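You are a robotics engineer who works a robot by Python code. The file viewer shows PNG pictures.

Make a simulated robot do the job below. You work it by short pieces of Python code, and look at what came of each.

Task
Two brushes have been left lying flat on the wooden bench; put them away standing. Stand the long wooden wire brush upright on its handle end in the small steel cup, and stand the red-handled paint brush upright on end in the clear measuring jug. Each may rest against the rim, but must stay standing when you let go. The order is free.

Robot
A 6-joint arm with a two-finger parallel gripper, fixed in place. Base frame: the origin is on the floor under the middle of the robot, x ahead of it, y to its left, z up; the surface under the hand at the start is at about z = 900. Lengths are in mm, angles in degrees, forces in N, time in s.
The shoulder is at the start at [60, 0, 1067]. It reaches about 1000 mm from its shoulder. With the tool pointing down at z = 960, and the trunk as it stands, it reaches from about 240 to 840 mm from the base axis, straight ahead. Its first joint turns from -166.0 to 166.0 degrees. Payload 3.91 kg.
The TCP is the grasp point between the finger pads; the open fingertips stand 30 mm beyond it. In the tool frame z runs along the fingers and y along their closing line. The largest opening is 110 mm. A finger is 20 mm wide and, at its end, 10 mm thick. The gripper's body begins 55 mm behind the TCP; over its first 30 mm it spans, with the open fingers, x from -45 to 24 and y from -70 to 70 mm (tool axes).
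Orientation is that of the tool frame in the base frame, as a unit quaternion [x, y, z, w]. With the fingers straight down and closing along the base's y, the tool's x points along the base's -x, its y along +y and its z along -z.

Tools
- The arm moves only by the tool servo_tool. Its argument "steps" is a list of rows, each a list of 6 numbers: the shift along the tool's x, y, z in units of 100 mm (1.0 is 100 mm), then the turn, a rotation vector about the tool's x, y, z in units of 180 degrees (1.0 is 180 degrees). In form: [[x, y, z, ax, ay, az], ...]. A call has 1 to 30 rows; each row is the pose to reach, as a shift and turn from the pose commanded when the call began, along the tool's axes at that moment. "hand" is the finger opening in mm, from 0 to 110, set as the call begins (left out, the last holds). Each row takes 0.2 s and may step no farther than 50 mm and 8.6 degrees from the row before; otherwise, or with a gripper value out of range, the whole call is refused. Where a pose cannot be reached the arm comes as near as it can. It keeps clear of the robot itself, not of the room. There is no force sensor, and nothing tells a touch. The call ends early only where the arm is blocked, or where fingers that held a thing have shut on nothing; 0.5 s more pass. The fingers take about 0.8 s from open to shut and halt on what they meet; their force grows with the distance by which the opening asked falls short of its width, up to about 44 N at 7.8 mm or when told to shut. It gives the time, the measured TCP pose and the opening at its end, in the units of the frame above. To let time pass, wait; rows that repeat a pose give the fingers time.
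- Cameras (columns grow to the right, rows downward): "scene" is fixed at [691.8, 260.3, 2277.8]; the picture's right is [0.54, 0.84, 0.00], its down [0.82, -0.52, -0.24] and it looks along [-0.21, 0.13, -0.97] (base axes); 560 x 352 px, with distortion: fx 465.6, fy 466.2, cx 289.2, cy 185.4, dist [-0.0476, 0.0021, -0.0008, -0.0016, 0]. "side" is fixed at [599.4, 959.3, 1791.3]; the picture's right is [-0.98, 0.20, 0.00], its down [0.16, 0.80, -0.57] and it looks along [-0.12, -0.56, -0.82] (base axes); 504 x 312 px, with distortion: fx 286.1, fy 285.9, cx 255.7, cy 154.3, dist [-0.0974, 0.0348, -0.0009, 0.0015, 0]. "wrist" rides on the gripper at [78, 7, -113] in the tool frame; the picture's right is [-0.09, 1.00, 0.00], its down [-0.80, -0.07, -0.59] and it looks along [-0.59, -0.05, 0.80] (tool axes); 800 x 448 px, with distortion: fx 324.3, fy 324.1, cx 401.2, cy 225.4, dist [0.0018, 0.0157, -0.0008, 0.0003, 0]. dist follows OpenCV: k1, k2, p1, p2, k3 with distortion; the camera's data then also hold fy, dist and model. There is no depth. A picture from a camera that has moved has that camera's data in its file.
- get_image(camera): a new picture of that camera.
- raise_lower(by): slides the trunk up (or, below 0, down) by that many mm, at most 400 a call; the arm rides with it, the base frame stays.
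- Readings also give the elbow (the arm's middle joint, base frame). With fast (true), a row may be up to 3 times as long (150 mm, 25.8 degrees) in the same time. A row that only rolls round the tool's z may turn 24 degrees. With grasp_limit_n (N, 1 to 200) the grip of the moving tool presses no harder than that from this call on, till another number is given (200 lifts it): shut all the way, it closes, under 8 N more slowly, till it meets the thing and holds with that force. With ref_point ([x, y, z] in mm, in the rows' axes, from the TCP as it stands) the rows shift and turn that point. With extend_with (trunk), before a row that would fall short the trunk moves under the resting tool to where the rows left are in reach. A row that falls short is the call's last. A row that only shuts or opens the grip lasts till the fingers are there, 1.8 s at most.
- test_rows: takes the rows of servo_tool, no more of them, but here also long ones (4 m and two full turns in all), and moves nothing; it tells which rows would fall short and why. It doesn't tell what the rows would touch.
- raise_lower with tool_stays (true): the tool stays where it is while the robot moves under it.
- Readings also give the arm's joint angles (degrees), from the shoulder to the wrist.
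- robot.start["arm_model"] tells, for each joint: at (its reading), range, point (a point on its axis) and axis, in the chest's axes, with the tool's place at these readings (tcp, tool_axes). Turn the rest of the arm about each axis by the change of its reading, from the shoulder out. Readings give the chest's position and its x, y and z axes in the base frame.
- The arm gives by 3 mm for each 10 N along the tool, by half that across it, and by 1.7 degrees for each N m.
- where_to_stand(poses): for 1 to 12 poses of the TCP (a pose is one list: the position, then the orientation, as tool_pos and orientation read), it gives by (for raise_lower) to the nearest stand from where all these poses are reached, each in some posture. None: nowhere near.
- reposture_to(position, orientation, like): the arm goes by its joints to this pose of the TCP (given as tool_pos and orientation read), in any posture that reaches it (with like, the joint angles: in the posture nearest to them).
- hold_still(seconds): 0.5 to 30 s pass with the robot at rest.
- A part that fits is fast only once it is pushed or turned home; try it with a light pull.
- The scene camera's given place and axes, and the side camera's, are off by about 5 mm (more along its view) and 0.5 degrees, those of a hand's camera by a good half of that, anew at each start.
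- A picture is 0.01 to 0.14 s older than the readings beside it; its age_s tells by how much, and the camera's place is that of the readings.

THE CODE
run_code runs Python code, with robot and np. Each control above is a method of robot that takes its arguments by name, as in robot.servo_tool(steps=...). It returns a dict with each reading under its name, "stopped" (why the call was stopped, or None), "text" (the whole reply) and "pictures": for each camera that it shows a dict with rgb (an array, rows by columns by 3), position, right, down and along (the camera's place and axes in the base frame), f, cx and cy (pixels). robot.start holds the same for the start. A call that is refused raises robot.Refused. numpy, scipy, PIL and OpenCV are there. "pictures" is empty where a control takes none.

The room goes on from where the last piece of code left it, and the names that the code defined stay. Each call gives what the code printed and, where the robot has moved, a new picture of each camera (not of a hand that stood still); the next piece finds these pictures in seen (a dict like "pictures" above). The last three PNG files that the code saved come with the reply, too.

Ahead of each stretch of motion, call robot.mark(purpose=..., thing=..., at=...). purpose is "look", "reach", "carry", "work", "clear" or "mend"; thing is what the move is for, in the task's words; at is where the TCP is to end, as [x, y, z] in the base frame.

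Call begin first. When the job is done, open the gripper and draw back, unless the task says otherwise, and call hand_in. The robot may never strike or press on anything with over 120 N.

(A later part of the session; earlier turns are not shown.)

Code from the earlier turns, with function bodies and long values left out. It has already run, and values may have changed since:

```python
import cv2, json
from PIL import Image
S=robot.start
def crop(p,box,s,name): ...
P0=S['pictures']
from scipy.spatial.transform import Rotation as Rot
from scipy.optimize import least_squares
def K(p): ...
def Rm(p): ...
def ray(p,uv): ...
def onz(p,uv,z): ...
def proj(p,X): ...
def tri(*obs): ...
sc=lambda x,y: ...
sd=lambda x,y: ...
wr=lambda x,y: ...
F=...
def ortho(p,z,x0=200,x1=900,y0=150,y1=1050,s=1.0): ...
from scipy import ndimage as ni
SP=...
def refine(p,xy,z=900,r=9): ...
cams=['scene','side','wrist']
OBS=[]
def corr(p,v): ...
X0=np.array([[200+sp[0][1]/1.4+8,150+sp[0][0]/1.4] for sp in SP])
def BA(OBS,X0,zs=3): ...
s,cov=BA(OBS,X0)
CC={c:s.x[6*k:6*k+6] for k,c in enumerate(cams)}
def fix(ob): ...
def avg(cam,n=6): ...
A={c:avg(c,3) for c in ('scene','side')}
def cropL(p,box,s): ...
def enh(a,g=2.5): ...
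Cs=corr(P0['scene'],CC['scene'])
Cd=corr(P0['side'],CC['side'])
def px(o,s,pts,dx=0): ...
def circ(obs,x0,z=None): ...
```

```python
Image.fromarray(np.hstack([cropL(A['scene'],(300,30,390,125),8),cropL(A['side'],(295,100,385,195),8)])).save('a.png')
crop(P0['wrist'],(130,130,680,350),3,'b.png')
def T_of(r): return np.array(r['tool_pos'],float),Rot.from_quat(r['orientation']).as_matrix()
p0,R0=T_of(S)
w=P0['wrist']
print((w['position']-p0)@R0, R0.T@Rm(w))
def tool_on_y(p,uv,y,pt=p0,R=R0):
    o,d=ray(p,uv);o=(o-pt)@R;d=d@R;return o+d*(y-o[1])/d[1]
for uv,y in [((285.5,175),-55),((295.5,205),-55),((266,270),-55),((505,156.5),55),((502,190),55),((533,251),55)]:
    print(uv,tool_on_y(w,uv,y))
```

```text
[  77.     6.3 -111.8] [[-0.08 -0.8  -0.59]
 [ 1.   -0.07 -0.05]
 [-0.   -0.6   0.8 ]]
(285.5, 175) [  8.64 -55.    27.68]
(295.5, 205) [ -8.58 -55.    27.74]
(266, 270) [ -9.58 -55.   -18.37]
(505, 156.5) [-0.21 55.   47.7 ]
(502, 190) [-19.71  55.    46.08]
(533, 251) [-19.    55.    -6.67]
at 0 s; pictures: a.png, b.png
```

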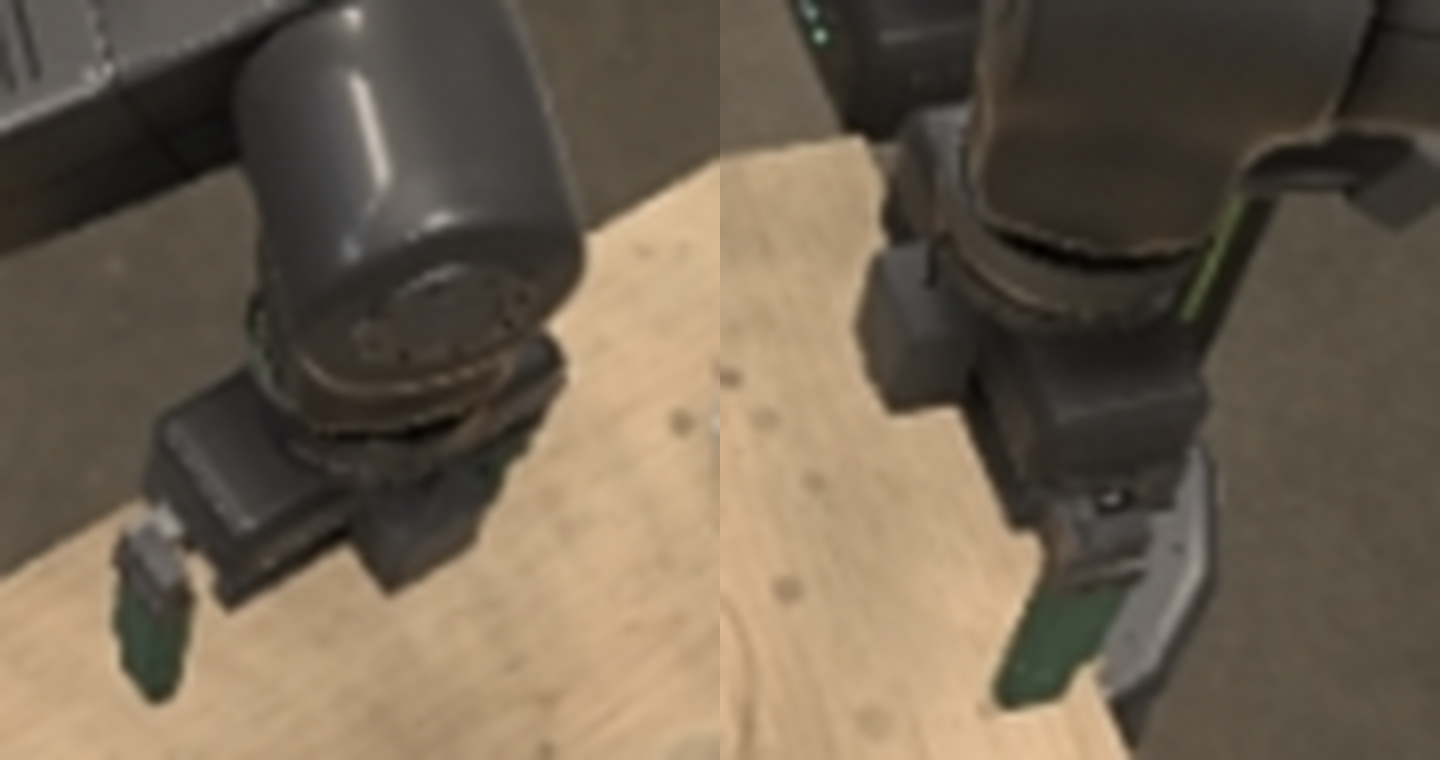

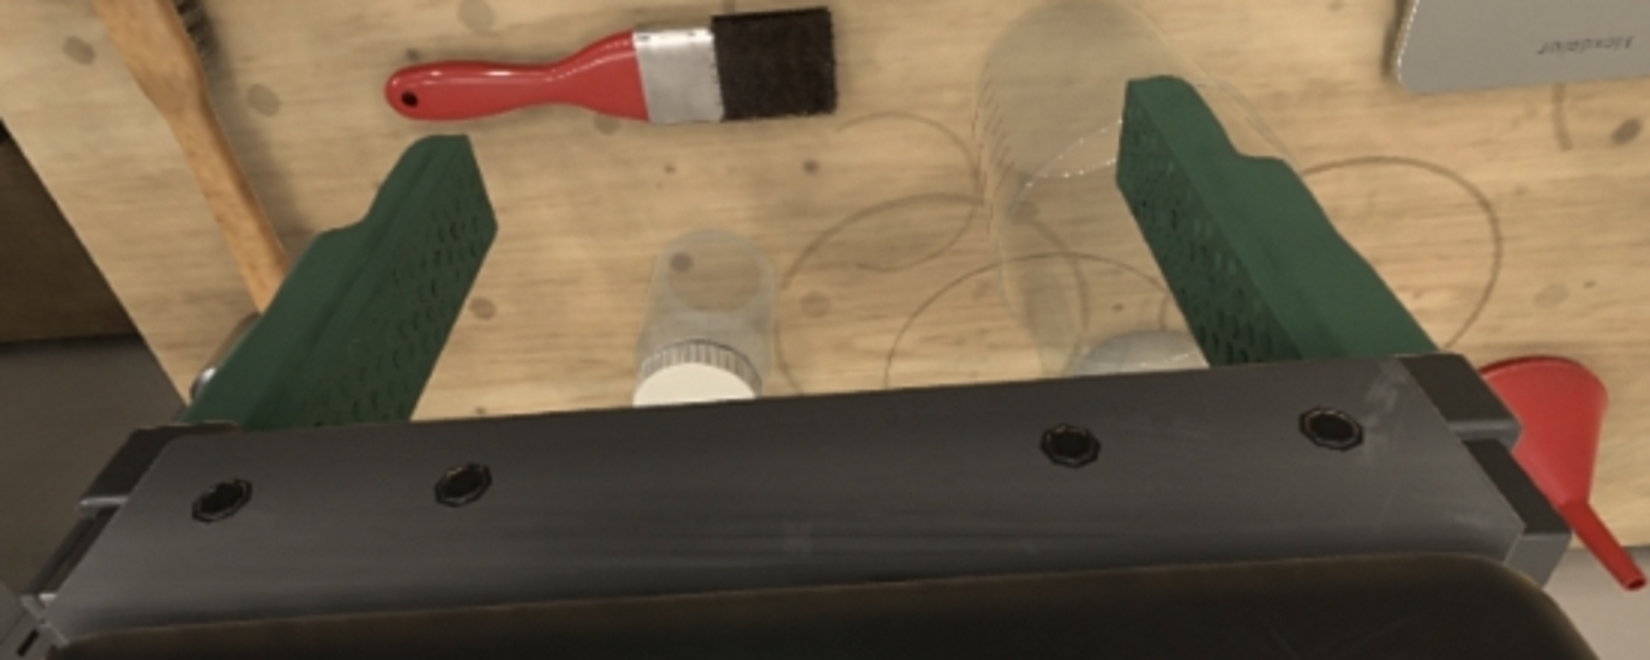

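```python
FT=[((285.7,174.7),1,-55),((295.3,205.3),-1,-55),((505.3,156.5),1,55),((501.7,190),-1,55)]
EXTRA=[] # (cam,p,uv,X,sigma)
def BA(OBS,X0,zs=3):
    def res(v):
        C={c:v[6*k:6*k+6] for k,c in enumerate(cams)};z=v[18];wf=v[19];X=v[20:].reshape(-1,2);r=[]
        groups={}
        for i,c,p,uv in OBS: groups.setdefault(id(p),(c,p,[],[]));groups[id(p)][2].append(i);groups[id(p)][3].append(uv)
        for c,p,ii,uvs in groups.values():
            r+=list(((proj(corr(p,C[c]),np.c_[X[ii],np.full(len(ii),z)])-np.array(uvs))/(0.3 if c!='wrist' else 0.7)).ravel())
        cw=corr(P0['wrist'],C['wrist'])
        for uv,sx,y in FT: r+=list((proj(cw,p0+R0@np.array([sx*wf,y,30]))[0]-uv)/1.5)
        for c,p,uv,Xe,sg in EXTRA: r+=list((proj(corr(p,C[c]),Xe)[0]-uv)/sg)
        r+=list(C['scene']/[4,4,7,.4,.4,.4])+list(C['side']/[4,4,7,.4,.4,.4])+list(C['wrist']/[2.5,2.5,3,.3,.3,.3])+[(z-900)/zs]
        return np.array(r)
    s=least_squares(res,np.r_[np.zeros(18),900,9.5,X0.ravel()],loss='soft_l1')
    return s,np.linalg.inv(s.jac.T@s.jac)
s,cov=BA(OBS,X0,zs=6)
print(s.x[:18].reshape(3,6),s.x[18:20],np.sqrt(np.diag(cov))[18:23],s.fun[-27:],s.fun.std())
CC={c:s.x[6*k:6*k+6] for k,c in enumerate(cams)};XS=s.x[20:].reshape(-1,2)
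for k,v in F.items(): print(k,tri(*fix(v))[0])
for c,box in (('scene',(300,30)),('side',(295,100))):
    q=corr(P0[c],CC[c]);print(c,(proj(q,[p0+R0@np.array([x,y,30]) for y in(-55,-65,55,65) for x in (10,-10)])-box+.5)*8+[720*(c=='side'),0])
AM=S['arm_model'];JI=[0,1,3,4,5,6]
CH=[np.array(S['chest position']),np.array(S['chest axes']).T]
def fk(q,dz=0):
    R=np.eye(3);t=np.zeros(3);pts=[]
    for j in JI:
        a=np.array(AM['axis'][j]);a/=np.linalg.norm(a);pt=np.array(AM['point'][j]);pts.append(R@pt+t)
        Rj=Rot.from_rotvec(a*np.radians(q[j]-AM['at'][j])).as_matrix()
        t=R@(pt-Rj@pt)+t;R=R@Rj
    W=lambda x:CH[0]+CH[1]@x+[0,0,dz]
    return W(R@np.array(AM['tcp'])+t),CH[1]@R@np.array(AM['tool_axes']).T,[W(x) for x in pts]
def ik(p,R,q0,dz=0):
    def r(v):
        q=np.zeros(7);q[JI]=v;a,b,_=fk(q,dz);return np.r_[a-p,200*Rot.from_matrix(b@R.T).as_rotvec()]
    s=least_squares(r,np.array(q0)[JI]);q=np.zeros(7);q[JI]=s.x;return q,np.abs(s.fun).max()
print(fk(S['joint angles']))
```

```text
[[ 0.2   3.16  2.67 -0.3   0.28 -0.08]
 [ 0.07  1.04  2.46  0.01 -0.05 -0.05]
 [ 2.36  0.37 -7.02  0.18  0.18  0.24]] [897.45   9.31] [2.96 0.44 1.9  2.24 1.85] [-0.2  -0.12  0.24  0.09  0.14  0.19  0.02 -0.15  0.05  0.79  0.38 -0.75  0.71 -0.19  0.02  0.26  0.35  0.03 -0.12 -0.12  0.94  0.15 -2.34  0.59
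  0.59  0.81 -0.43] 0.4243926254458292
pb hole [470.27 416.78 911.67]
pb tipA [444.83 625.53 905.29]
pb tipB [495.87 625.92 908.26]
ferrA [447.47 533.02 910.24]
ferrB [492.47 532.15 913.27]
wb hole [574.32 317.76 938.1 ]
wb handle end [584.64 317.7  931.28]
wb head end [318.23 318.87 929.72]
spot1 [532.67 609.58 897.39]
spot2 [321.05 462.29 897.45]
spot3 [610.2  408.93 898.34]
spot4 [437.59 259.65 897.1 ]
spot5 [313.96 341.68 898.31]
spot6 [757.41 564.57 897.74]
spot7 [685.55 378.75 948.99]
cup rim [630.81 280.69 944.15]
jar lid [ 600.58  548.38 1007.39]
scene [[142.39 634.89]
 [178.06 686.2 ]
 [115.27 650.99]
 [150.89 702.43]
 [435.91 460.75]
 [472.1  510.73]
 [462.16 445.19]
 [498.39 495.05]]
side [[ 934.46  375.16]
 [ 874.91  385.22]
 [ 924.27  350.7 ]
 [ 865.12  360.59]
 [1056.57  670.49]
 [ 992.3   682.84]
 [1068.63  699.92]
 [1003.92  712.51]]
(array([ 358.36,  619.44, 1236.97]), array([[-1., -0.,  0.],
       [-0.,  1.,  0.],
       [-0.,  0., -1.]]), [array([ 60.13,  -0.01, 886.88]), array([  60.1 ,    0.02, 1066.88]), array([ 176.16,  314.14, 1341.27]), array([ 219.7 ,  431.97, 1342.49]), array([ 358.22,  619.15, 1441.98]), array([ 358.23,  619.24, 1371.97])])
at 0 s; pictures: none, as the robot has not moved
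```

```python
from scipy.interpolate import PchipInterpolator
from scipy.spatial.transform import Slerp, RotationSpline
def Rx(a): return Rot.from_euler('x',a,degrees=True).as_matrix()
def Ry(a): return Rot.from_euler('y',a,degrees=True).as_matrix()
def Rz(a): return Rot.from_euler('z',a,degrees=True).as_matrix()
RD=np.diag([-1.,1,-1])
CMD=[p0.copy(),R0.copy()]
def ang(A_,B_): return np.degrees(Rot.from_matrix(A_.T@B_).magnitude())
def path(wps,v=35,w=6.5,start=None,n=None):
    wps=[tuple(start or CMD)]+list(wps)
    d=[max(np.linalg.norm(np.array(b[0])-a[0])/v,ang(a[1],b[1])/w,1e-3) for a,b in zip(wps,wps[1:])]
    t=np.r_[0,np.cumsum(d)]
    fp=PchipInterpolator(t,np.array([x[0] for x in wps],float))
    rv=np.array([Rot.from_matrix(x[1]@wps[0][1].T).as_rotvec() for x in wps]);fr=PchipInterpolator(t,rv)
    tt=np.linspace(0,t[-1],400);PP=fp(tt);RR=Rot.from_rotvec(fr(tt))
    ds=np.maximum(np.linalg.norm(np.diff(PP,axis=0),axis=1)/v,np.degrees((RR[1:]*RR[:-1].inv()).magnitude())/w)+1e-9
    sN=np.r_[0,np.cumsum(ds)]
    n=n or int(np.ceil(sN[-1]+2))
    vel=np.minimum(1,np.minimum(np.arange(n)+.7,np.arange(n)[::-1]+.6)/2.5);u=np.cumsum(vel)/vel.sum()*sN[-1]
    ts=np.interp(u,sN,tt)
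    return [(fp(x),Rot.from_rotvec(fr(x)).as_matrix()@wps[0][1]) for x in ts]
def rows(ps):
    return [[float(x) for x in np.r_[CMD[1].T@(p-CMD[0])/100,Rot.from_matrix(CMD[1].T@R).as_rotvec()/np.pi]] for p,R in ps]
LAST=[S]
def go(ps,**kw):
    r=robot.servo_tool(steps=rows(ps),**kw);CMD[0],CMD[1]=np.array(ps[-1][0],float),ps[-1][1];LAST[0]=r
    p,R=T_of(r);print(r['text']);print('err',p-CMD[0],ang(R,CMD[1]),'stopped',r['stopped']);return r
def sim(ps,q=None,every=2,dz=0):
    q=np.array(LAST[0]['joint angles'] if q is None else q)
    for i,(p,R) in enumerate(ps):
        q,e=ik(p,R,q,dz)
        if i%every==0 or i==len(ps)-1:
            pts=fk(q,dz)[2];print(i,p.round(),q.round(),round(e,1),'wrist',pts[4].round(),'elbow',pts[2].round())
    return q
Cs=corr(P0['scene'],CC['scene']);Cd=corr(P0['side'],CC['side']);Cw0=corr(P0['wrist'],CC['wrist'])
print([onz(Cw0,wr(*u)[1],z) for u,z in [((475,392),907),((803,328),908),((811,420),908),((803,316),907)]])
Rg=Rx(-20)@Rz(90)@RD;print(Rg)
tip=np.array([470,560,904.]);pg=tip-30*Rg[:,2];pre=pg+[0,0,90]
a=path([(pre,Rg)]);q=sim(a);b=path([(pg,Rg)],start=a[-1]);q=sim(b,q)
for yaw in (0,15):
    Rf=Rz(yaw)@Rx(90-8)@Rg
    c=path([(pg+[0,0,80],Rg),(np.array([480,610,1170]),Rz(yaw/2)@Rx(45)@Rg),(np.array([501,745,1235]),Rf)],start=b[-1]);q2=sim(c,q)
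    d=path([(np.array([501,745,1070]),Rf)],start=c[-1]);q2=sim(d,q2)
```

```text
[array([467.19, 404.03, 907.  ]), array([448.19, 570.43, 908.  ]), array([496.22, 567.39, 908.  ]), array([442.75, 571.16, 907.  ])]
[[-0.   -1.    0.  ]
 [-0.94  0.   -0.34]
 [ 0.34 -0.   -0.94]]
0 [ 361.  621. 1232.] [-70.  58.   0.   8.   0. 114.  68.] 0.0 wrist [ 362.  622. 1437.] elbow [ 179.  317. 1337.]
2 [ 373.  615. 1207.] [-68.  59.   0.  10.   1. 114.  57.] 0.0 wrist [ 380.  623. 1412.] elbow [ 188.  318. 1331.]
4 [ 388.  608. 1179.] [-67.  61.   0.  11.   1. 114.  43.] 0.0 wrist [ 400.  626. 1383.] elbow [ 199.  322. 1321.]
6 [ 403.  601. 1150.] [-66.  63.   0.  12.   0. 114.  30.] 0.0 wrist [ 418.  629. 1352.] elbow [ 209.  327. 1308.]
8 [ 418.  594. 1121.] [-65.  65.   0.  12.  -1. 114.  16.] 0.0 wrist [ 433.  632. 1322.] elbow [ 219.  333. 1293.]
10 [ 433.  587. 1092.] [-64.  68.   0.  13.  -3. 114.   3.] 0.0 wrist [ 446.  636. 1291.] elbow [ 228.  339. 1277.]
12 [ 448.  580. 1064.] [-63.  70.   0.  13.  -6. 113. -11.] 0.0 wrist [ 457.  639. 1260.] elbow [ 235.  345. 1262.]
14 [ 463.  573. 1035.] [-62.  72.   0.  14.  -8. 111. -24.] 0.0 wrist [ 467.  640. 1229.] elbow [ 242.  349. 1247.]
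16 [ 470.  570. 1022.] [-62.  73.   0.  15. -10. 110. -30.] 0.0 wrist [ 470.  640. 1215.] elbow [ 245.  351. 1241.]
0 [ 470.  570. 1013.] [-62.  73.   0.  16. -10. 108. -29.] 0.0 wrist [ 470.  640. 1206.] elbow [ 245.  351. 1239.]
2 [470. 570. 960.] [-62.  75.   0.  20.  -9. 102. -28.] 0.0 wrist [ 470.  640. 1153.] elbow [ 248.  356. 1225.]
4 [470. 570. 932.] [-62.  77.   0.  22.  -9. 100. -28.] 0.0 wrist [ 470.  640. 1125.] elbow [ 250.  360. 1215.]
0 [470. 570. 942.] [-62.  76.   0.  21.  -9. 100. -28.] 0.0 wrist [ 470.  640. 1134.] elbow [ 249.  359. 1219.]
2 [470. 570. 999.] [-62.  74.   0.  17. -10. 107. -29.] 0.0 wrist [ 470.  640. 1192.] elbow [ 246.  352. 1237.]
4 [ 471.  574. 1067.] [-62.  68.   0.  16.  -7. 108. -30.] 0.0 wrist [ 471.  623. 1266.] elbow [ 242.  335. 1273.]
6 [ 474.  584. 1109.] [-60.  61.   0.  22.  -0.  98. -30.] 0.0 wrist [ 474.  587. 1314.] elbow [ 236.  305. 1319.]
8 [ 476.  595. 1140.] [-58.  55.   0.  28.   6.  87. -31.] 0.0 wrist [ 476.  553. 1341.] elbow [ 230.  276. 1353.]
10 [ 480.  609. 1169.] [-57.  51.   0.  32.  14.  77. -34.] 0.0 wrist [ 480.  524. 1355.] elbow [ 227.  253. 1376.]
12 [ 485.  639. 1197.] [-56.  50.   0.  31.  22.  68. -37.] 0.0 wrist [ 485.  515. 1360.] elbow [ 228.  246. 1381.]
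14 [ 493.  689. 1220.] [-56.  53.   0.  26.  30.  60. -40.] 0.0 wrist [ 493.  532. 1351.] elbow [ 238.  259. 1365.]
16 [ 500.  738. 1233.] [-56.  58.   0.  18.  37.  54. -42.] 0.0 wrist [ 500.  559. 1334.] elbow [ 249.  281. 1337.]
17 [ 501.  745. 1235.] [-56.  59.   0.  17.  38.  53. -42.] 0.0 wrist [ 501.  564. 1331.] elbow [ 251.  285. 1331.]
0 [ 501.  745. 1225.] [-56.  59.   0.  18.  39.  52. -44.] 0.0 wrist [ 501.  564. 1322.] elbow [ 252.  285. 1331.]
2 [ 501.  745. 1168.] [-56.  60.   0.  25.  43.  47. -50.] 0.0 wrist [ 501.  564. 1264.] elbow [ 255.  287. 1325.]
4 [ 501.  745. 1100.] [-55.  63.   0.  30.  49.  42. -58.] 0.0 wrist [ 501.  564. 1196.] elbow [ 264.  295. 1309.]
6 [ 501.  745. 1070.] [-55.  64.   0.  31.  51.  40. -62.] 0.0 wrist [ 501.  564. 1166.] elbow [ 268.  300. 1299.]
0 [470. 570. 942.] [-62.  76.   0.  21.  -9. 101. -28.] 0.0 wrist [ 470.  640. 1135.] elbow [ 249.  359. 1219.]
2 [ 470.  570. 1000.] [-62.  74.   0.  17. -10. 107. -29.] 0.0 wrist [ 470.  640. 1193.] elbow [ 246.  352. 1237.]
4 [ 471.  575. 1068.] [-61.  68.   0.  16.  -7. 107. -31.] 0.0 wrist [ 471.  622. 1267.] elbow [ 242.  334. 1274.]
6 [ 474.  584. 1110.] [-60.  61.   0.  22.   0.  98. -33.] 0.0 wrist [ 475.  586. 1315.] elbow [ 237.  304. 1319.]
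8 [ 476.  595. 1141.] [-58.  56.   0.  26.   8.  88. -37.] 0.0 wrist [ 482.  552. 1341.] elbow [ 234.  277. 1350.]
10 [ 480.  610. 1170.] [-56.  52.   0.  29.  16.  80. -42.] 0.0 wrist [ 491.  524. 1356.] elbow [ 234.  256. 1369.]
12 [ 485.  640. 1197.] [-54.  53.   0.  26.  27.  75. -47.] 0.0 wrist [ 506.  517. 1360.] elbow [ 243.  253. 1367.]
14 [ 493.  689. 1220.] [-53.  58.   0.  16.  38.  72. -50.] 0.0 wrist [ 527.  536. 1351.] elbow [ 263.  270. 1338.]
16 [ 500.  738. 1233.] [-53.  66.   0.   1.  46.  72. -50.] 0.0 wrist [ 545.  565. 1334.] elbow [ 286.  298. 1285.]
17 [ 501.  745. 1235.] [-53.  68.   0.  -2.  47.  72. -49.] 0.0 wrist [ 548.  570. 1331.] elbow [ 290.  303. 1273.]
0 [ 501.  745. 1225.] [-53.  68.   0.   0.  48.  71. -51.] 0.0 wrist [ 548.  570. 1322.] elbow [ 289.  302. 1277.]
2 [ 501.  745. 1168.] [-53.  67.   0.  10.  50.  65. -58.] 0.0 wrist [ 548.  570. 1264.] elbow [ 288.  299. 1282.]
4 [ 501.  745. 1100.] [-52.  69.   0.  17.  54.  60. -66.] 0.0 wrist [ 548.  570. 1196.] elbow [ 294.  303. 1270.]
6 [ 501.  745. 1070.] [-52.  70.   0.  19.  56.  58. -69.] 0.0 wrist [ 548.  570. 1166.] elbow [ 297.  306. 1261.]
at 0 s; pictures: none, as the robot has not moved
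```

```python
tip=np.array([470,558,904.]);pg=tip-30*Rg[:,2];pre=pg+[0,0,60]
Rmid=Rot.from_rotvec(0.55*Rot.from_matrix(Rg@R0.T).as_rotvec()).as_matrix()@R0
a=path([(np.array([420,583,1115.]),Rmid),(pre,Rg)],w=7.5);sim(a)
print(robot.test_rows(steps=rows(a))['text'])
robot.mark(purpose='reach',thing='red-handled paint brush',at=pg.tolist())
r=go(a,hand=76)
```

```text
0 [ 361.  620. 1231.] [-69.  58.   0.   8.   0. 114.  68.] 0.0 wrist [ 362.  621. 1436.] elbow [ 179.  316. 1338.]
2 [ 376.  609. 1205.] [-68.  58.   0.  12.   1. 113.  55.] 0.0 wrist [ 383.  618. 1410.] elbow [ 188.  313. 1337.]
4 [ 393.  597. 1172.] [-66.  59.   0.  16.   1. 112.  39.] 0.0 wrist [ 406.  617. 1375.] elbow [ 200.  314. 1330.]
6 [ 410.  587. 1136.] [-65.  61.   0.  17.  -0. 111.  23.] 0.0 wrist [ 425.  620. 1338.] elbow [ 211.  320. 1317.]
8 [ 428.  580. 1098.] [-64.  64.   0.  18.  -2. 110.   8.] 0.0 wrist [ 442.  625. 1297.] elbow [ 222.  328. 1298.]
10 [ 445.  574. 1056.] [-63.  68.   0.  19.  -5. 109.  -8.] 0.0 wrist [ 455.  630. 1253.] elbow [ 233.  337. 1276.]
12 [ 462.  570. 1012.] [-62.  72.   0.  19.  -8. 107. -23.] 0.0 wrist [ 466.  636. 1206.] elbow [ 242.  347. 1251.]
14 [470. 568. 992.] [-62.  73.   0.  19. -10. 105. -29.] 0.0 wrist [ 470.  638. 1185.] elbow [ 246.  352. 1238.]
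every row is in reach
clock: 4.2
tool_pos: [470.1, 567.5, 991.1]
orientation: [-0.696, 0.696, -0.124, -0.122]
finger_gap: 76.0
joint angles: [-62.1, 72.3, 0.0, 20.8, -9.6, 104.3, -28.8]
elbow: [245.0, 348.6, 1244.8]
joints allow a turn about the tool's z of: [200.0, -140.0]
trunk travel left (down, up): [-482.0, 58.0]
chest position: [1.0, 2.6, 1066.8]
chest axes: [[1.0, 0.0, -0.0009], [0.0, 1.0, -0.0025], [0.0009, 0.0025, 1.0]]
err [ 0.1  -0.76 -1.09] 0.16803059647892796 stopped None
at 4 s; pictures: scene, wrist, side
```

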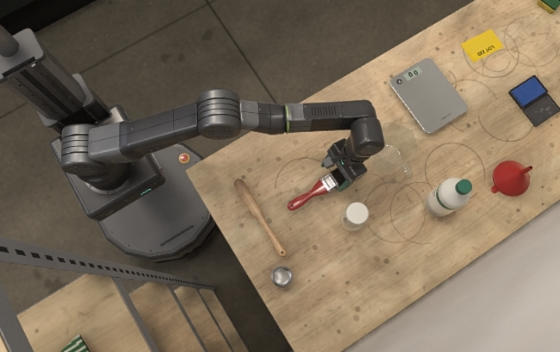

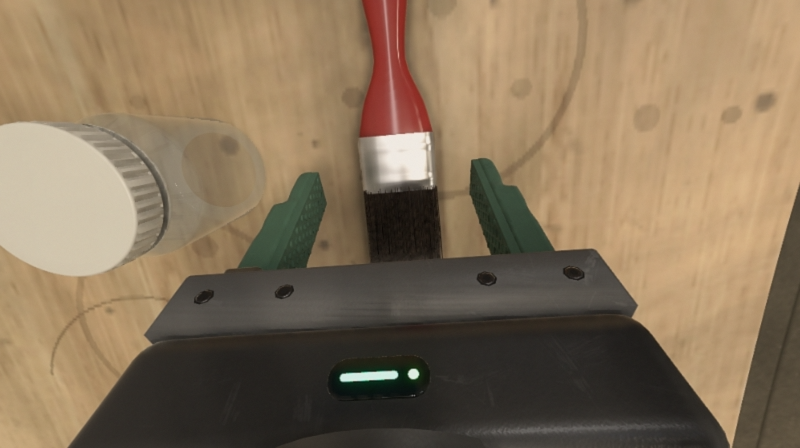

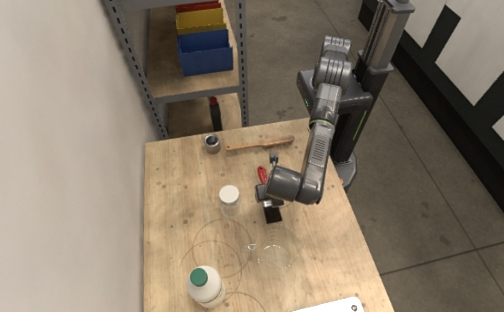

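```python
P1=dict(seen);p1,R1=T_of(r)
w=P1['wrist'];print((w['position']-p1)@R1,R1.T@Rm(w))
Cw1=corr(w,CC['wrist'])
im=w['rgb'].copy()
uv=proj(Cw1,np.c_[XS,np.full(len(XS),897.5)])
im=cv2.resize(im,None,fx=2,fy=2,interpolation=cv2.INTER_CUBIC)
for i,u in enumerate(uv):
    if 0<u[0]<800 and 0<u[1]<448:
        cv2.circle(im,tuple(int(x) for x in u*2+.5),3,(0,0,255),-1);cv2.putText(im,str(i),tuple(int(x) for x in u*2+8),0,.6,(0,0,255),1)
Image.fromarray(im).save('a.png')
Image.fromarray(np.hstack([ortho(Cw0,898,250,650,430,700,2.5),ortho(Cw1,898,250,650,430,700,2.5)])).save('b.png')
```

```text
[  78.73    6.45 -112.23] [[-0.09 -0.8  -0.59]
 [ 1.   -0.07 -0.05]
 [-0.   -0.6   0.8 ]]
at 4 s; pictures: a.png, b.png
```

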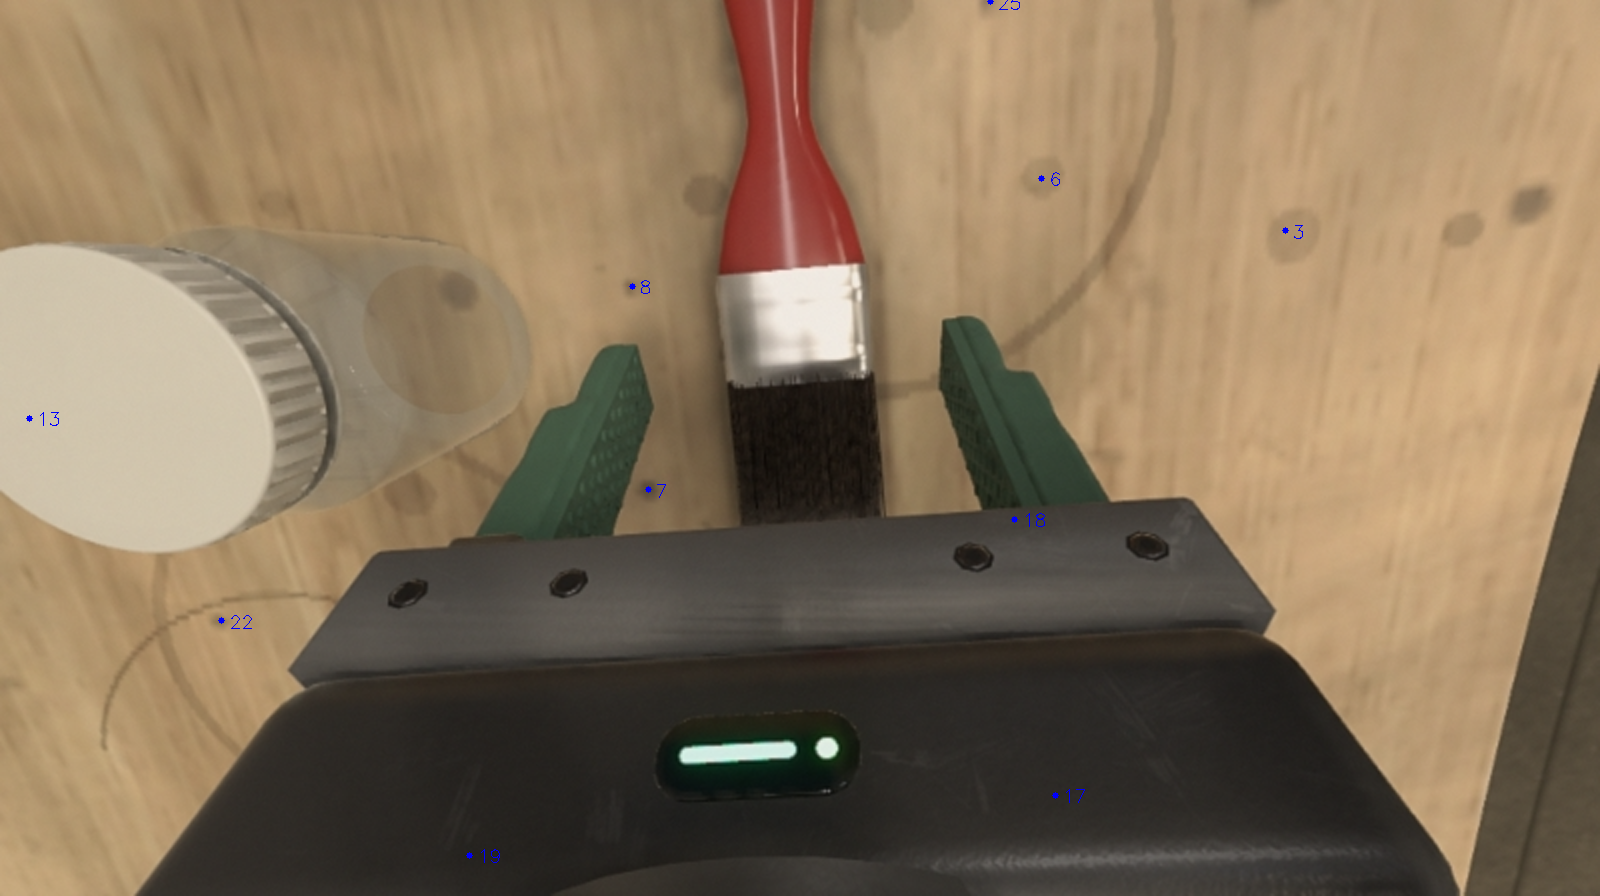

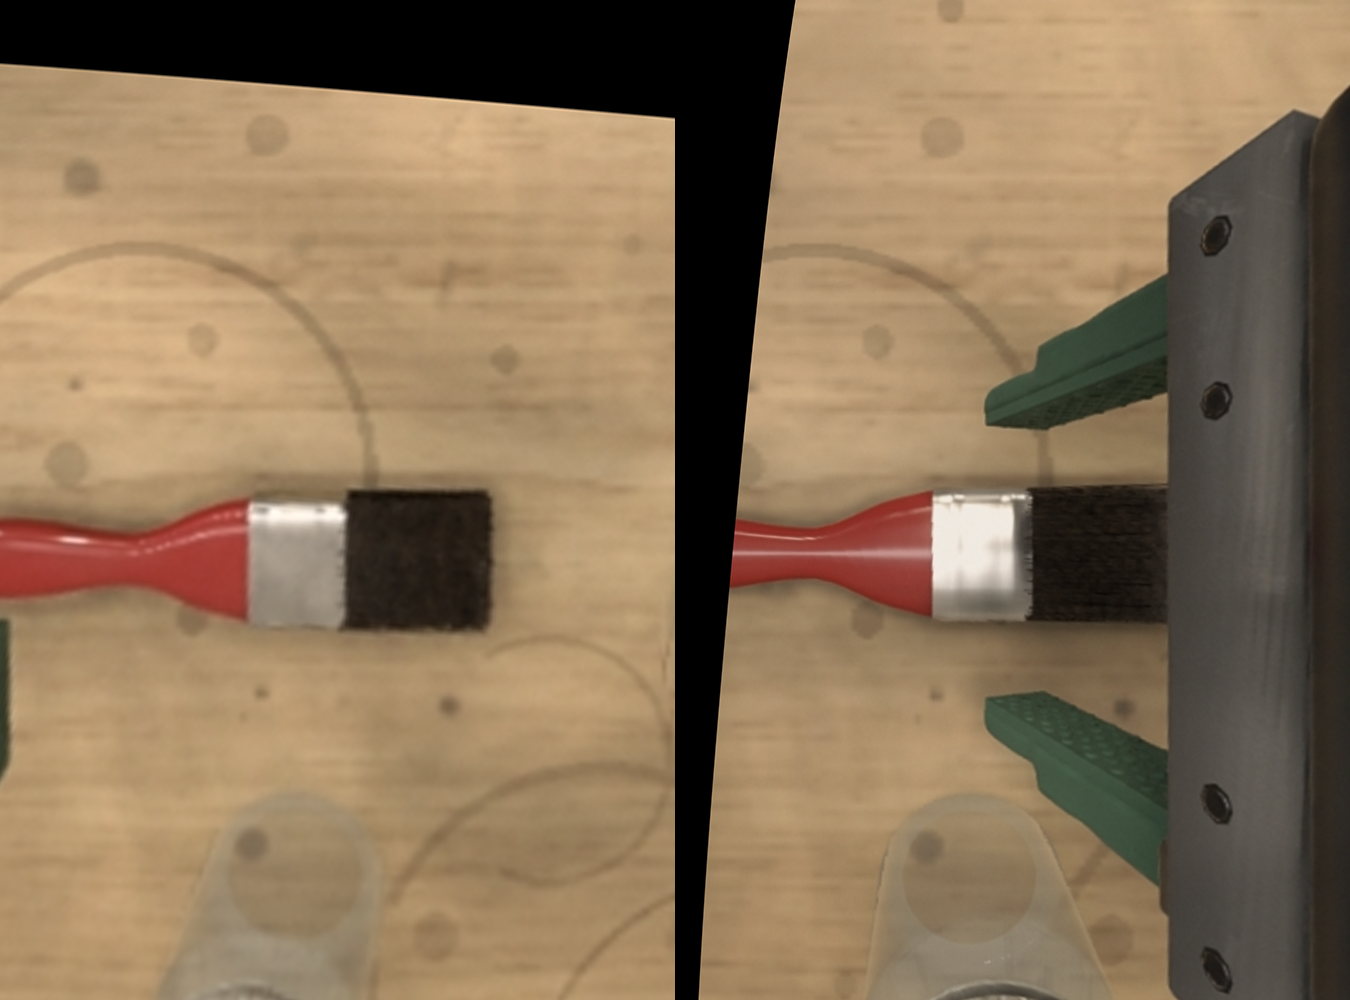

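```python
h=lambda x,y:np.array([(x-.5)/2,(y-.5)/2])
o2=lambda C,x,y:proj(C,[250+y/2.5,430+x/2.5,898])[0]
# fix wide spot 3 in first wrist picture
OBS=[o for o in OBS if not(o[0]==3 and o[1]=='wrist')]
OBS+=[(3,'wrist',P0['wrist'],o2(Cw0,267,135))]
w=P1['wrist']
OBS+=[(3,'wrist',w,h(1293,235)),(6,'wrist',w,h(1043,177)),(8,'wrist',w,h(632,287)),(7,'wrist',w,h(649,491))]
n=len(X0)
X0=np.vstack([XS,[[228,536],[246,542],[588,530],[498,506]]])
OBS+=[(n,'wrist',w,h(1531,204)),(n,'scene',P0['scene'],refine(P0['scene'],(200+29/1.4,150+538/1.4))),(n+1,'wrist',w,h(1463,229)),(n+1,'scene',P0['scene'],refine(P0['scene'],(200+54/1.4,150+546/1.4))),
(n+2,'wrist',w,h(458,290)),(n+2,'wrist',P0['wrist'],o2(Cw0,250,844)),(n+3,'wrist',w,h(705,194)),(n+3,'wrist',P0['wrist'],o2(Cw0,192,619))]
s,cov=BA(OBS,X0,zs=6)
print(s.x[:18].reshape(3,6),s.x[18:20],np.sqrt(np.diag(cov))[18:23],s.fun[-53:],s.fun.std())
CC={c:s.x[6*k:6*k+6] for k,c in enumerate(cams)};XS=s.x[20:].reshape(-1,2);ZT=s.x[18]
Cs=corr(P0['scene'],CC['scene']);Cd=corr(P0['side'],CC['side']);Cw0=corr(P0['wrist'],CC['wrist']);Cw1=corr(w,CC['wrist'])
for u in [(718,276),(866,263),(727,383),(875,373)]: print(onz(Cw1,h(*u),ZT+8))
print('ferrule top',tri((Cw1,h(793,267)),(Cw0,wr(729,378)[1])))
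for u,y in [((637,345),-38),((653,407),-38),((942,319),38),((939,385),38)]: print(tool_on_y(Cw1,h(*u),y,p1,R1))
```

```text
[[-0.16  2.94  4.03 -0.3   0.31 -0.09]
 [ 0.09  0.93  2.71  0.   -0.04 -0.05]
 [ 2.18  0.32 -6.96  0.14  0.22  0.24]] [898.04   9.31] [1.43 0.44 1.13 1.15 1.07] [-0.17 -0.25  0.2   0.03 -0.3   1.02  0.34  0.53 -0.31  0.04 -0.34 -0.24 -0.19  0.41  0.1  -0.02 -0.16 -0.16  0.2  -0.02  0.15  0.19  0.17 -0.16
  0.    0.12 -0.15 -0.2   0.28 -0.    0.26  0.13  0.12 -0.22 -0.04  0.74  0.58 -0.74  0.78 -0.22  0.02  0.23  0.39  0.   -0.09 -0.12  0.87  0.13
 -2.32  0.47  0.72  0.8  -0.33] 0.49085116654290323
[495.55 533.12 906.04]
[446.05 533.07 906.04]
[496.77 569.36 906.04]
[444.98 569.92 906.04]
ferrule top (array([469.76, 531.78, 910.52]), [array([ 0.4, -0.8]), array([0.4, 0.2])])
[ 11.16 -38.    28.52]
[ -7.01 -38.    28.09]
[10.82 38.   29.64]
[-8.12 38.   29.75]
at 4 s; pictures: none, as the robot has not moved
```

```python
tip=np.array([470.6,558,904.3]);pg=tip-30*Rg[:,2]
robot.mark(purpose='reach',thing='red-handled paint brush',at=pg.tolist())
r=go(path([(pg,Rg)],v=20))
r=go([(pg,Rg)],hand=0,grasp_limit_n=35)
```

```text
clock: 5.4
tool_pos: [470.8, 568.1, 931.9]
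orientation: [-0.696, 0.696, -0.124, -0.122]
finger_gap: 76.0
joint angles: [-62.1, 75.5, 0.0, 23.7, -9.4, 98.3, -27.9]
elbow: [248.4, 354.9, 1222.6]
joints allow a turn about the tool's z of: [200.0, -140.0]
trunk travel left (down, up): [-482.0, 58.0]
chest position: [1.1, 2.7, 1066.8]
chest axes: [[1.0, 0.0, -0.0009], [0.0, 1.0, -0.0025], [0.0009, 0.0025, 1.0]]
err [ 0.2  -0.16 -0.59] 0.16803059647892732 stopped None
clock: 6.7
tool_pos: [470.5, 568.4, 931.9]
orientation: [0.697, -0.696, 0.123, 0.124]
finger_gap: 50.1
joint angles: [-62.1, 75.8, 0.0, 23.1, -9.3, 98.9, -28.0]
elbow: [249.2, 355.2, 1222.2]
joints allow a turn about the tool's z of: [200.0, -140.0]
trunk travel left (down, up): [-482.0, 58.0]
chest position: [1.0, 2.6, 1066.8]
chest axes: [[1.0, 0.0, -0.0009], [0.0, 1.0, -0.0024], [0.0009, 0.0024, 1.0]]
err [-0.1   0.14 -0.59] 0.15867649755576452 stopped None
at 7 s; pictures: scene, wrist, side
```

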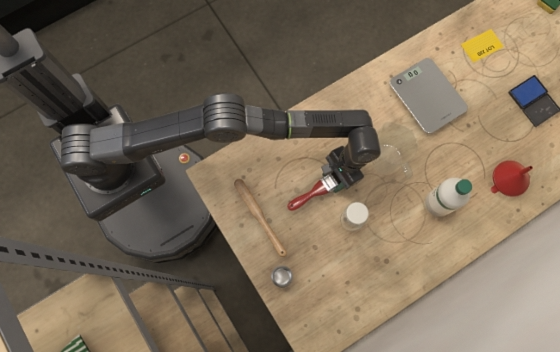

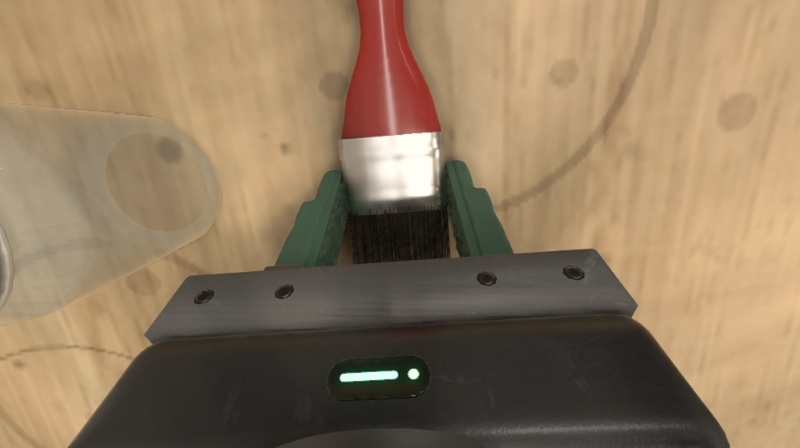

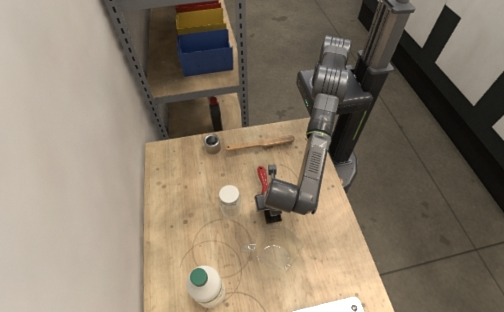

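```python
P2=dict(seen);p2,R2=T_of(r)
foot_t=R2.T@(np.array([469.8,403.5,906])-p2);top_t=R2.T@(np.array([470.5,626,905])-p2);print(foot_t,top_t)
JR=circ([(Cs,px((360,115),10,[(155,265),(165,350),(210,430),(290,480),(380,492),(470,465),(545,400),(578,300),(555,205),(500,140),(420,95)])),(Cd,px((238,215),10,[(897,192),(960,130),(1060,95),(1160,112),(1238,153),(878,290),(1213,502)],700))],[490,730,55,1020])[0]
JB=circ([(Cs,px((360,115),10,[(245,302),(315,315),(362,338),(395,385),(415,440)])),(Cd,px((238,215),10,[(968,335),(1005,316),(1058,304),(1115,322),(1175,372),(1202,428),(910,410)],700))],[490,730,45,905])[0]
print(JR,JB)
Rf=Rx(90-7)@Rg
footF=np.array([501.5,757,901.])
pf=footF-Rf@foot_t;pa=np.array([501.5,745,1068])-Rf@foot_t;print(pf,pa)
c=path([(pg+[0,0,70],Rx(3)@Rg),(np.array([478,600,1165]),Rx(42)@Rg),(pa,Rf)],v=38,w=7)
for p,R in c: print(p.round(),'foot',(p+R@foot_t).round(),'top',(p+R@top_t).round(),'cam',(p+R@[78,7,-113]).round())
print(robot.test_rows(steps=rows(c))['text'])
for nm,x in dict(cam=[100,7,-100],body=[24,0,-55],fing=[10,30,30],fing2=[10,30,-40]).items(): print(nm,pf+Rf@x)
```

```text
[145.94   0.85  81.02] [-63.34  -0.11   5.46]
[ 499.22  743.51   59.5  1043.84] [501.98 744.31  46.04 901.04]
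[ 502.35  751.07 1067.82] [ 502.35  739.07 1234.82]
[471. 568. 943.] foot [470. 403. 916.] top [471. 626. 916.] cam [ 464.  533. 1076.]
[471. 568. 968.] foot [470. 404. 939.] top [471. 626. 943.] cam [ 464.  531. 1101.]
[ 471.  568. 1006.] foot [470. 405. 970.] top [471. 627. 982.] cam [ 464.  526. 1137.]
[ 471.  570. 1043.] foot [470. 411. 994.] top [ 471.  631. 1025.] cam [ 464.  517. 1170.]
[ 472.  574. 1077.] foot [ 471.  422. 1010.] top [ 472.  637. 1066.] cam [ 465.  507. 1197.]
[ 473.  580. 1104.] foot [ 473.  436. 1019.] top [ 473.  643. 1101.] cam [ 466.  498. 1215.]
[ 475.  586. 1128.] foot [ 474.  453. 1026.] top [ 475.  649. 1132.] cam [ 468.  492. 1228.]
[ 476.  592. 1148.] foot [ 475.  473. 1031.] top [ 476.  655. 1160.] cam [ 469.  487. 1236.]
[ 478.  601. 1166.] foot [ 477.  497. 1035.] top [ 478.  661. 1185.] cam [ 471.  485. 1241.]
[ 481.  613. 1182.] foot [ 480.  526. 1040.] top [ 481.  671. 1209.] cam [ 474.  490. 1243.]
[ 484.  631. 1198.] foot [ 483.  561. 1046.] top [ 484.  686. 1231.] cam [ 477.  502. 1243.]
[ 488.  654. 1211.] foot [ 487.  603. 1052.] top [ 488.  704. 1251.] cam [ 481.  520. 1240.]
[ 493.  681. 1222.] foot [ 492.  650. 1059.] top [ 493.  726. 1267.] cam [ 486.  544. 1235.]
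[ 498.  711. 1231.] foot [ 497.  699. 1064.] top [ 498.  750. 1281.] cam [ 491.  574. 1227.]
[ 501.  731. 1234.] foot [ 500.  732. 1067.] top [ 501.  766. 1287.] cam [ 494.  595. 1220.]
[ 502.  739. 1235.] foot [ 501.  745. 1068.] top [ 502.  773. 1289.] cam [ 495.  603. 1217.]
every row is in reach
cam [ 495.35  616.57 1024.11]
body [ 502.35  691.17 1071.4 ]
fing [ 472.35  773.26 1045.29]
fing2 [ 472.35  710.89 1077.07]
at 7 s; pictures: scene, wrist, side
```

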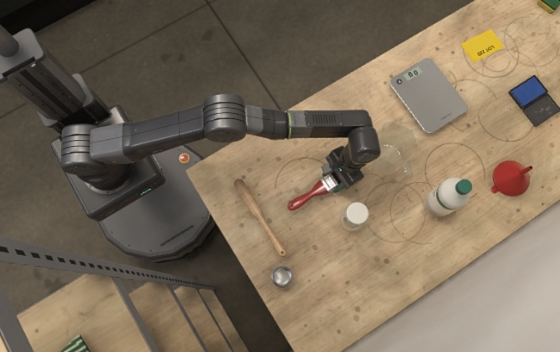

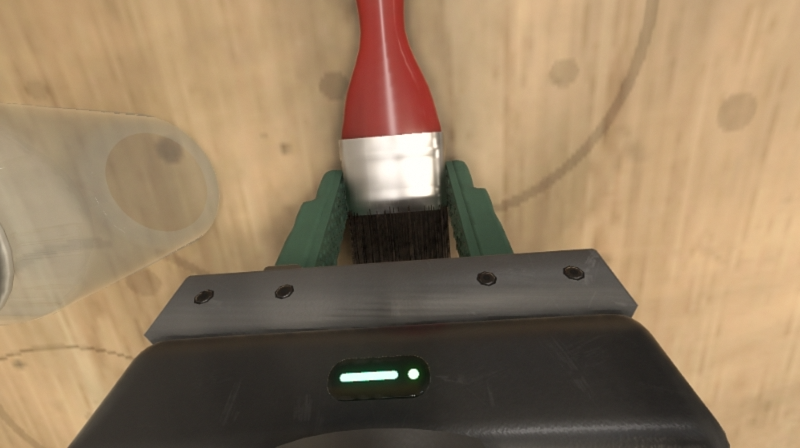

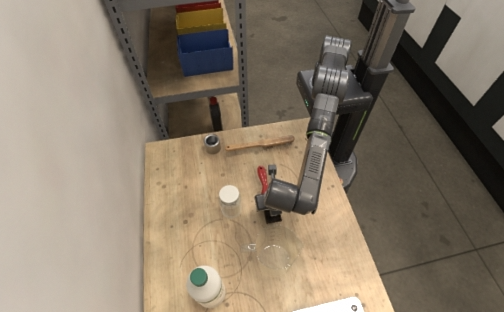

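```python
pa=pa+[0,0,6]
c=path([(pg+[0,0,70],Rx(3)@Rg),(np.array([478,600,1172]),Rx(42)@Rg),(pa,Rf)],v=36,w=6.5)
robot.mark(purpose='carry',thing='red-handled paint brush',at=pf.tolist())
r=go(c)
```

```text
clock: 10.6
tool_pos: [502.8, 738.2, 1241.7]
orientation: [0.603, -0.603, -0.37, -0.369]
finger_gap: 50.1
joint angles: [-55.4, 57.2, 0.0, 19.4, 39.9, 52.5, -44.3]
elbow: [249.4, 273.4, 1343.0]
joints allow a turn about the tool's z of: [210.0, -120.0]
trunk travel left (down, up): [-482.0, 58.0]
chest position: [0.4, 2.1, 1066.1]
chest axes: [[1.0, 0.0, -0.001], [0.0, 1.0, -0.0021], [0.001, 0.0021, 1.0]]
err [ 0.45 -0.87  0.88] 0.08105913179375814 stopped None
at 11 s; pictures: scene, wrist, side
```

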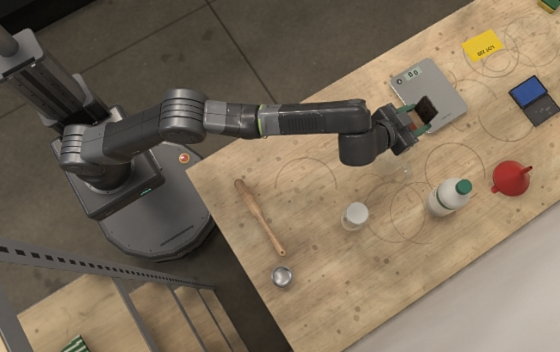

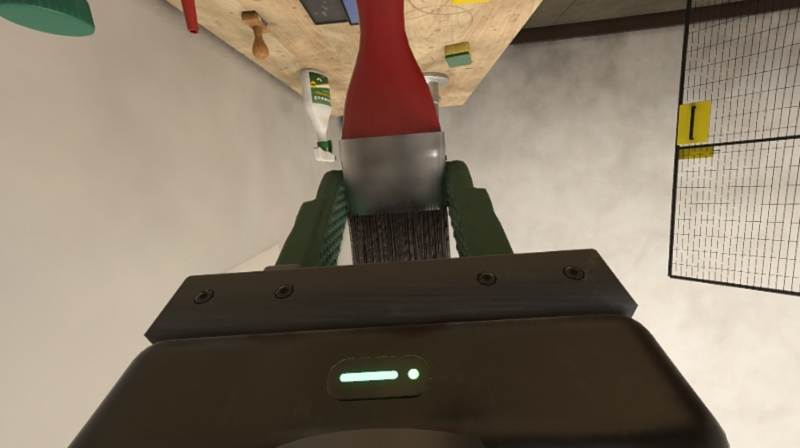

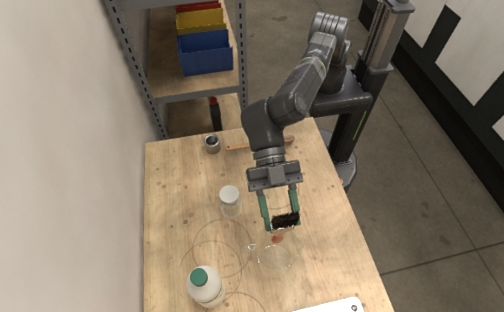

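```python
def overlay(P,c,box,s,pts=(),lines=()):
    C=corr(P[c],CC[c]);im=cropL(P[c],box,s).copy()
    f=lambda X:((proj(C,X)-box[:2]+.5)*s-.5).round().astype(np.int32)
    for L in lines: cv2.polylines(im,[f(L)],False,(0,80,255),1,cv2.LINE_AA)
    for X in pts: cv2.circle(im,tuple(int(x) for x in f(X)[0]),3,(0,255,0),-1)
    return im
def ring(c,r_,z): t=np.linspace(0,2*np.pi,50);return np.c_[c[0]+r_*np.cos(t),c[1]+r_*np.sin(t),np.full(50,z)]
P3=dict(seen);p3,R3=T_of(r)
pts=[p3+R3@x for x in (foot_t,top_t,[9,25,30],[-9,25,30],[9,-25,30],[-9,-25,30])]
JL=[ring(JR,JR[2],JR[3]),ring(JB,JB[2],JB[3])]
Image.fromarray(np.hstack([overlay(P3,'side',(235,155,315,285),7,pts,JL),overlay(P3,'scene',(350,70,460,200),7,pts,JL)])).save('a.png')
```

```text
at 11 s; pictures: a.png
```

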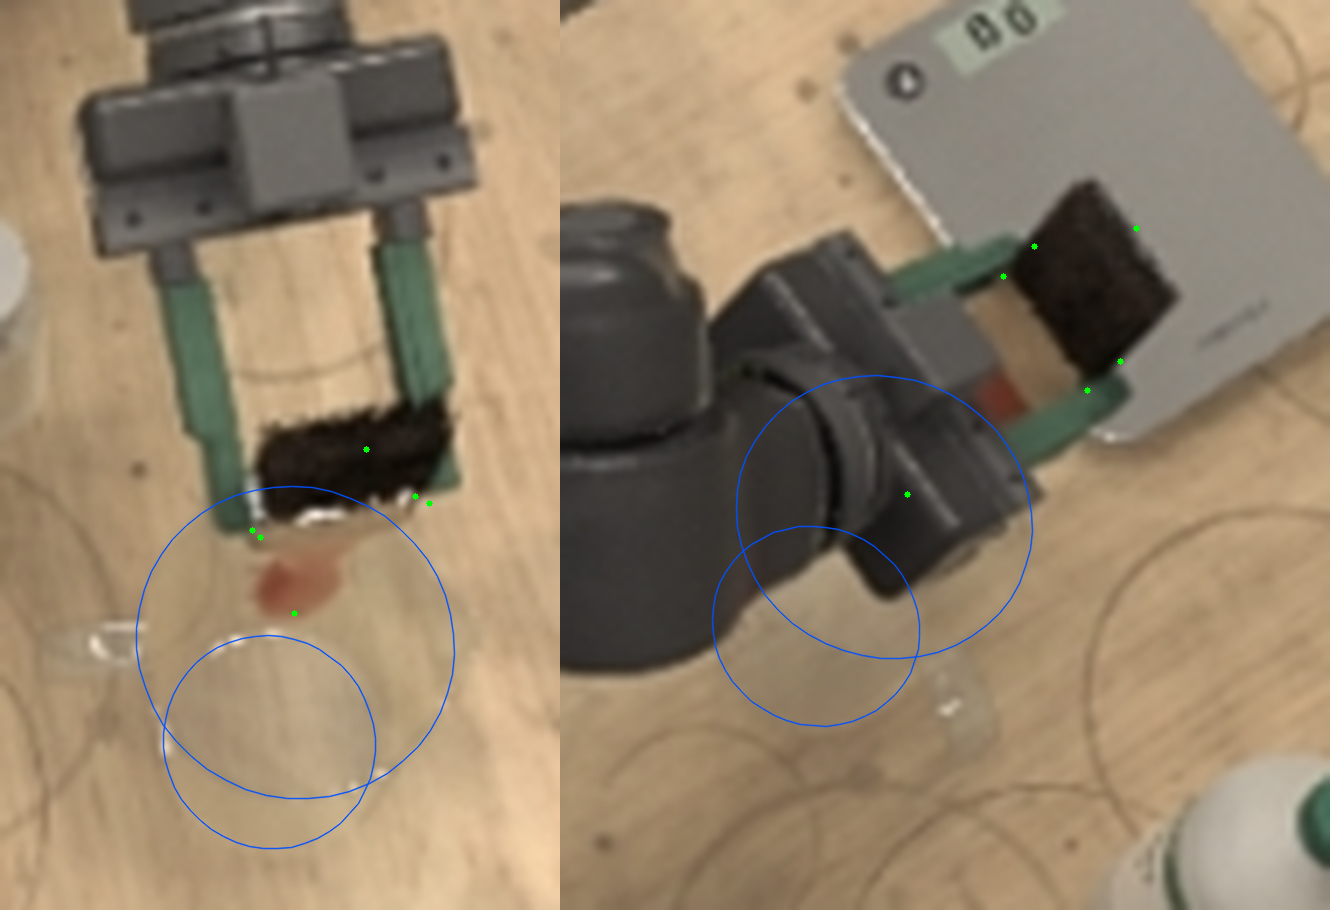

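```python
footF=np.array([501,759,902.]);pf=footF-Rf@foot_t
robot.mark(purpose='carry',thing='red-handled paint brush',at=pf.tolist())
d=path([(pf+[0,0,6],Rf)],v=28)+[(pf+[0,0,2],Rf),(pf,Rf)]
r=go(d)
P4=dict(r['pictures']);print(P4.keys())
```

```text
clock: 12.9
tool_pos: [500.9, 752.2, 1068.8]
orientation: [0.604, -0.602, -0.37, -0.369]
finger_gap: 50.1
joint angles: [-55.3, 64.5, 0.0, 30.6, 53.0, 39.7, -63.1]
elbow: [269.5, 300.9, 1297.1]
joints allow a turn about the tool's z of: [230.0, -110.0]
trunk travel left (down, up): [-482.0, 58.0]
chest position: [0.5, 2.3, 1066.1]
chest axes: [[1.0, 0.0, -0.0011], [0.0, 1.0, -0.0023], [0.0011, 0.0023, 1.0]]
err [-0.95 -0.87 -0.02] 0.18117855582554568 stopped None
dict_keys([])
at 13 s; pictures: scene, wrist, side
```

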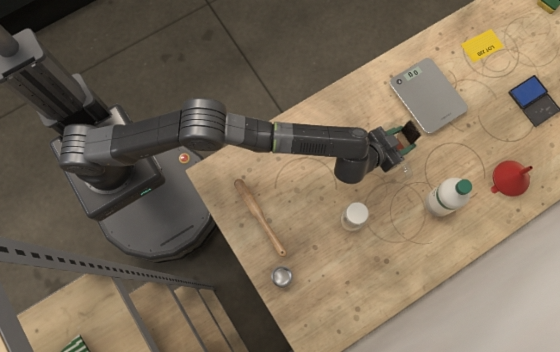

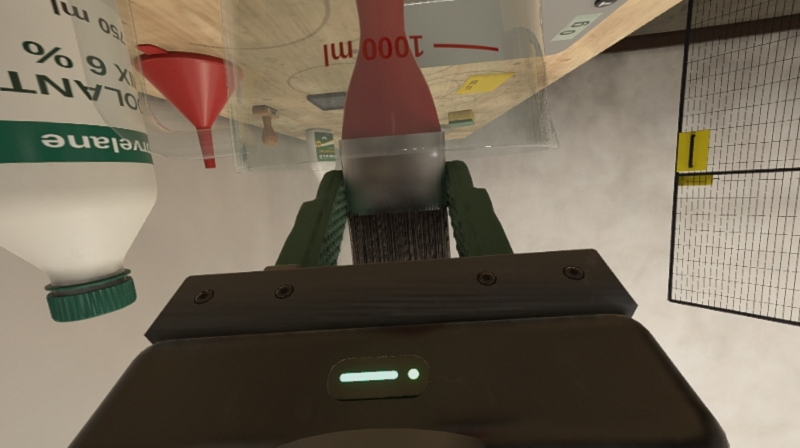

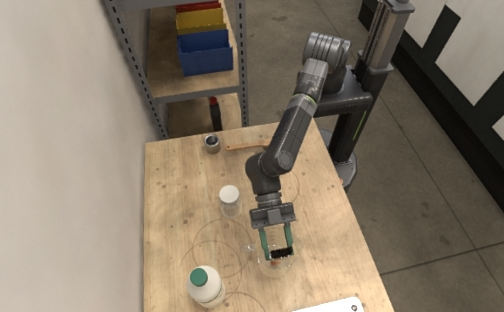

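```python
P4=dict(seen);p4,R4=T_of(r)
pts=[p4+R4@x for x in (foot_t,top_t,[9,25,30],[-9,25,30],[9,-25,30],[-9,-25,30])];print(pts)
Image.fromarray(np.hstack([overlay(P4,'side',(235,195,315,285),9,pts,JL),overlay(P4,'scene',(350,100,440,190),9,pts,JL)])).save('a.png')
Image.fromarray(overlay(P4,'wrist',(200,60,600,270),4,pts,JL[:1])).save('b.png')
```

```text
[array([500.08, 758.12, 901.98]), array([ 500.89,  785.82, 1122.76]), array([ 475.83,  774.76, 1047.15]), array([ 475.8 ,  782.94, 1063.19]), array([ 525.83,  774.92, 1047.17]), array([ 525.8 ,  783.09, 1063.2 ])]
at 13 s; pictures: a.png, b.png
```

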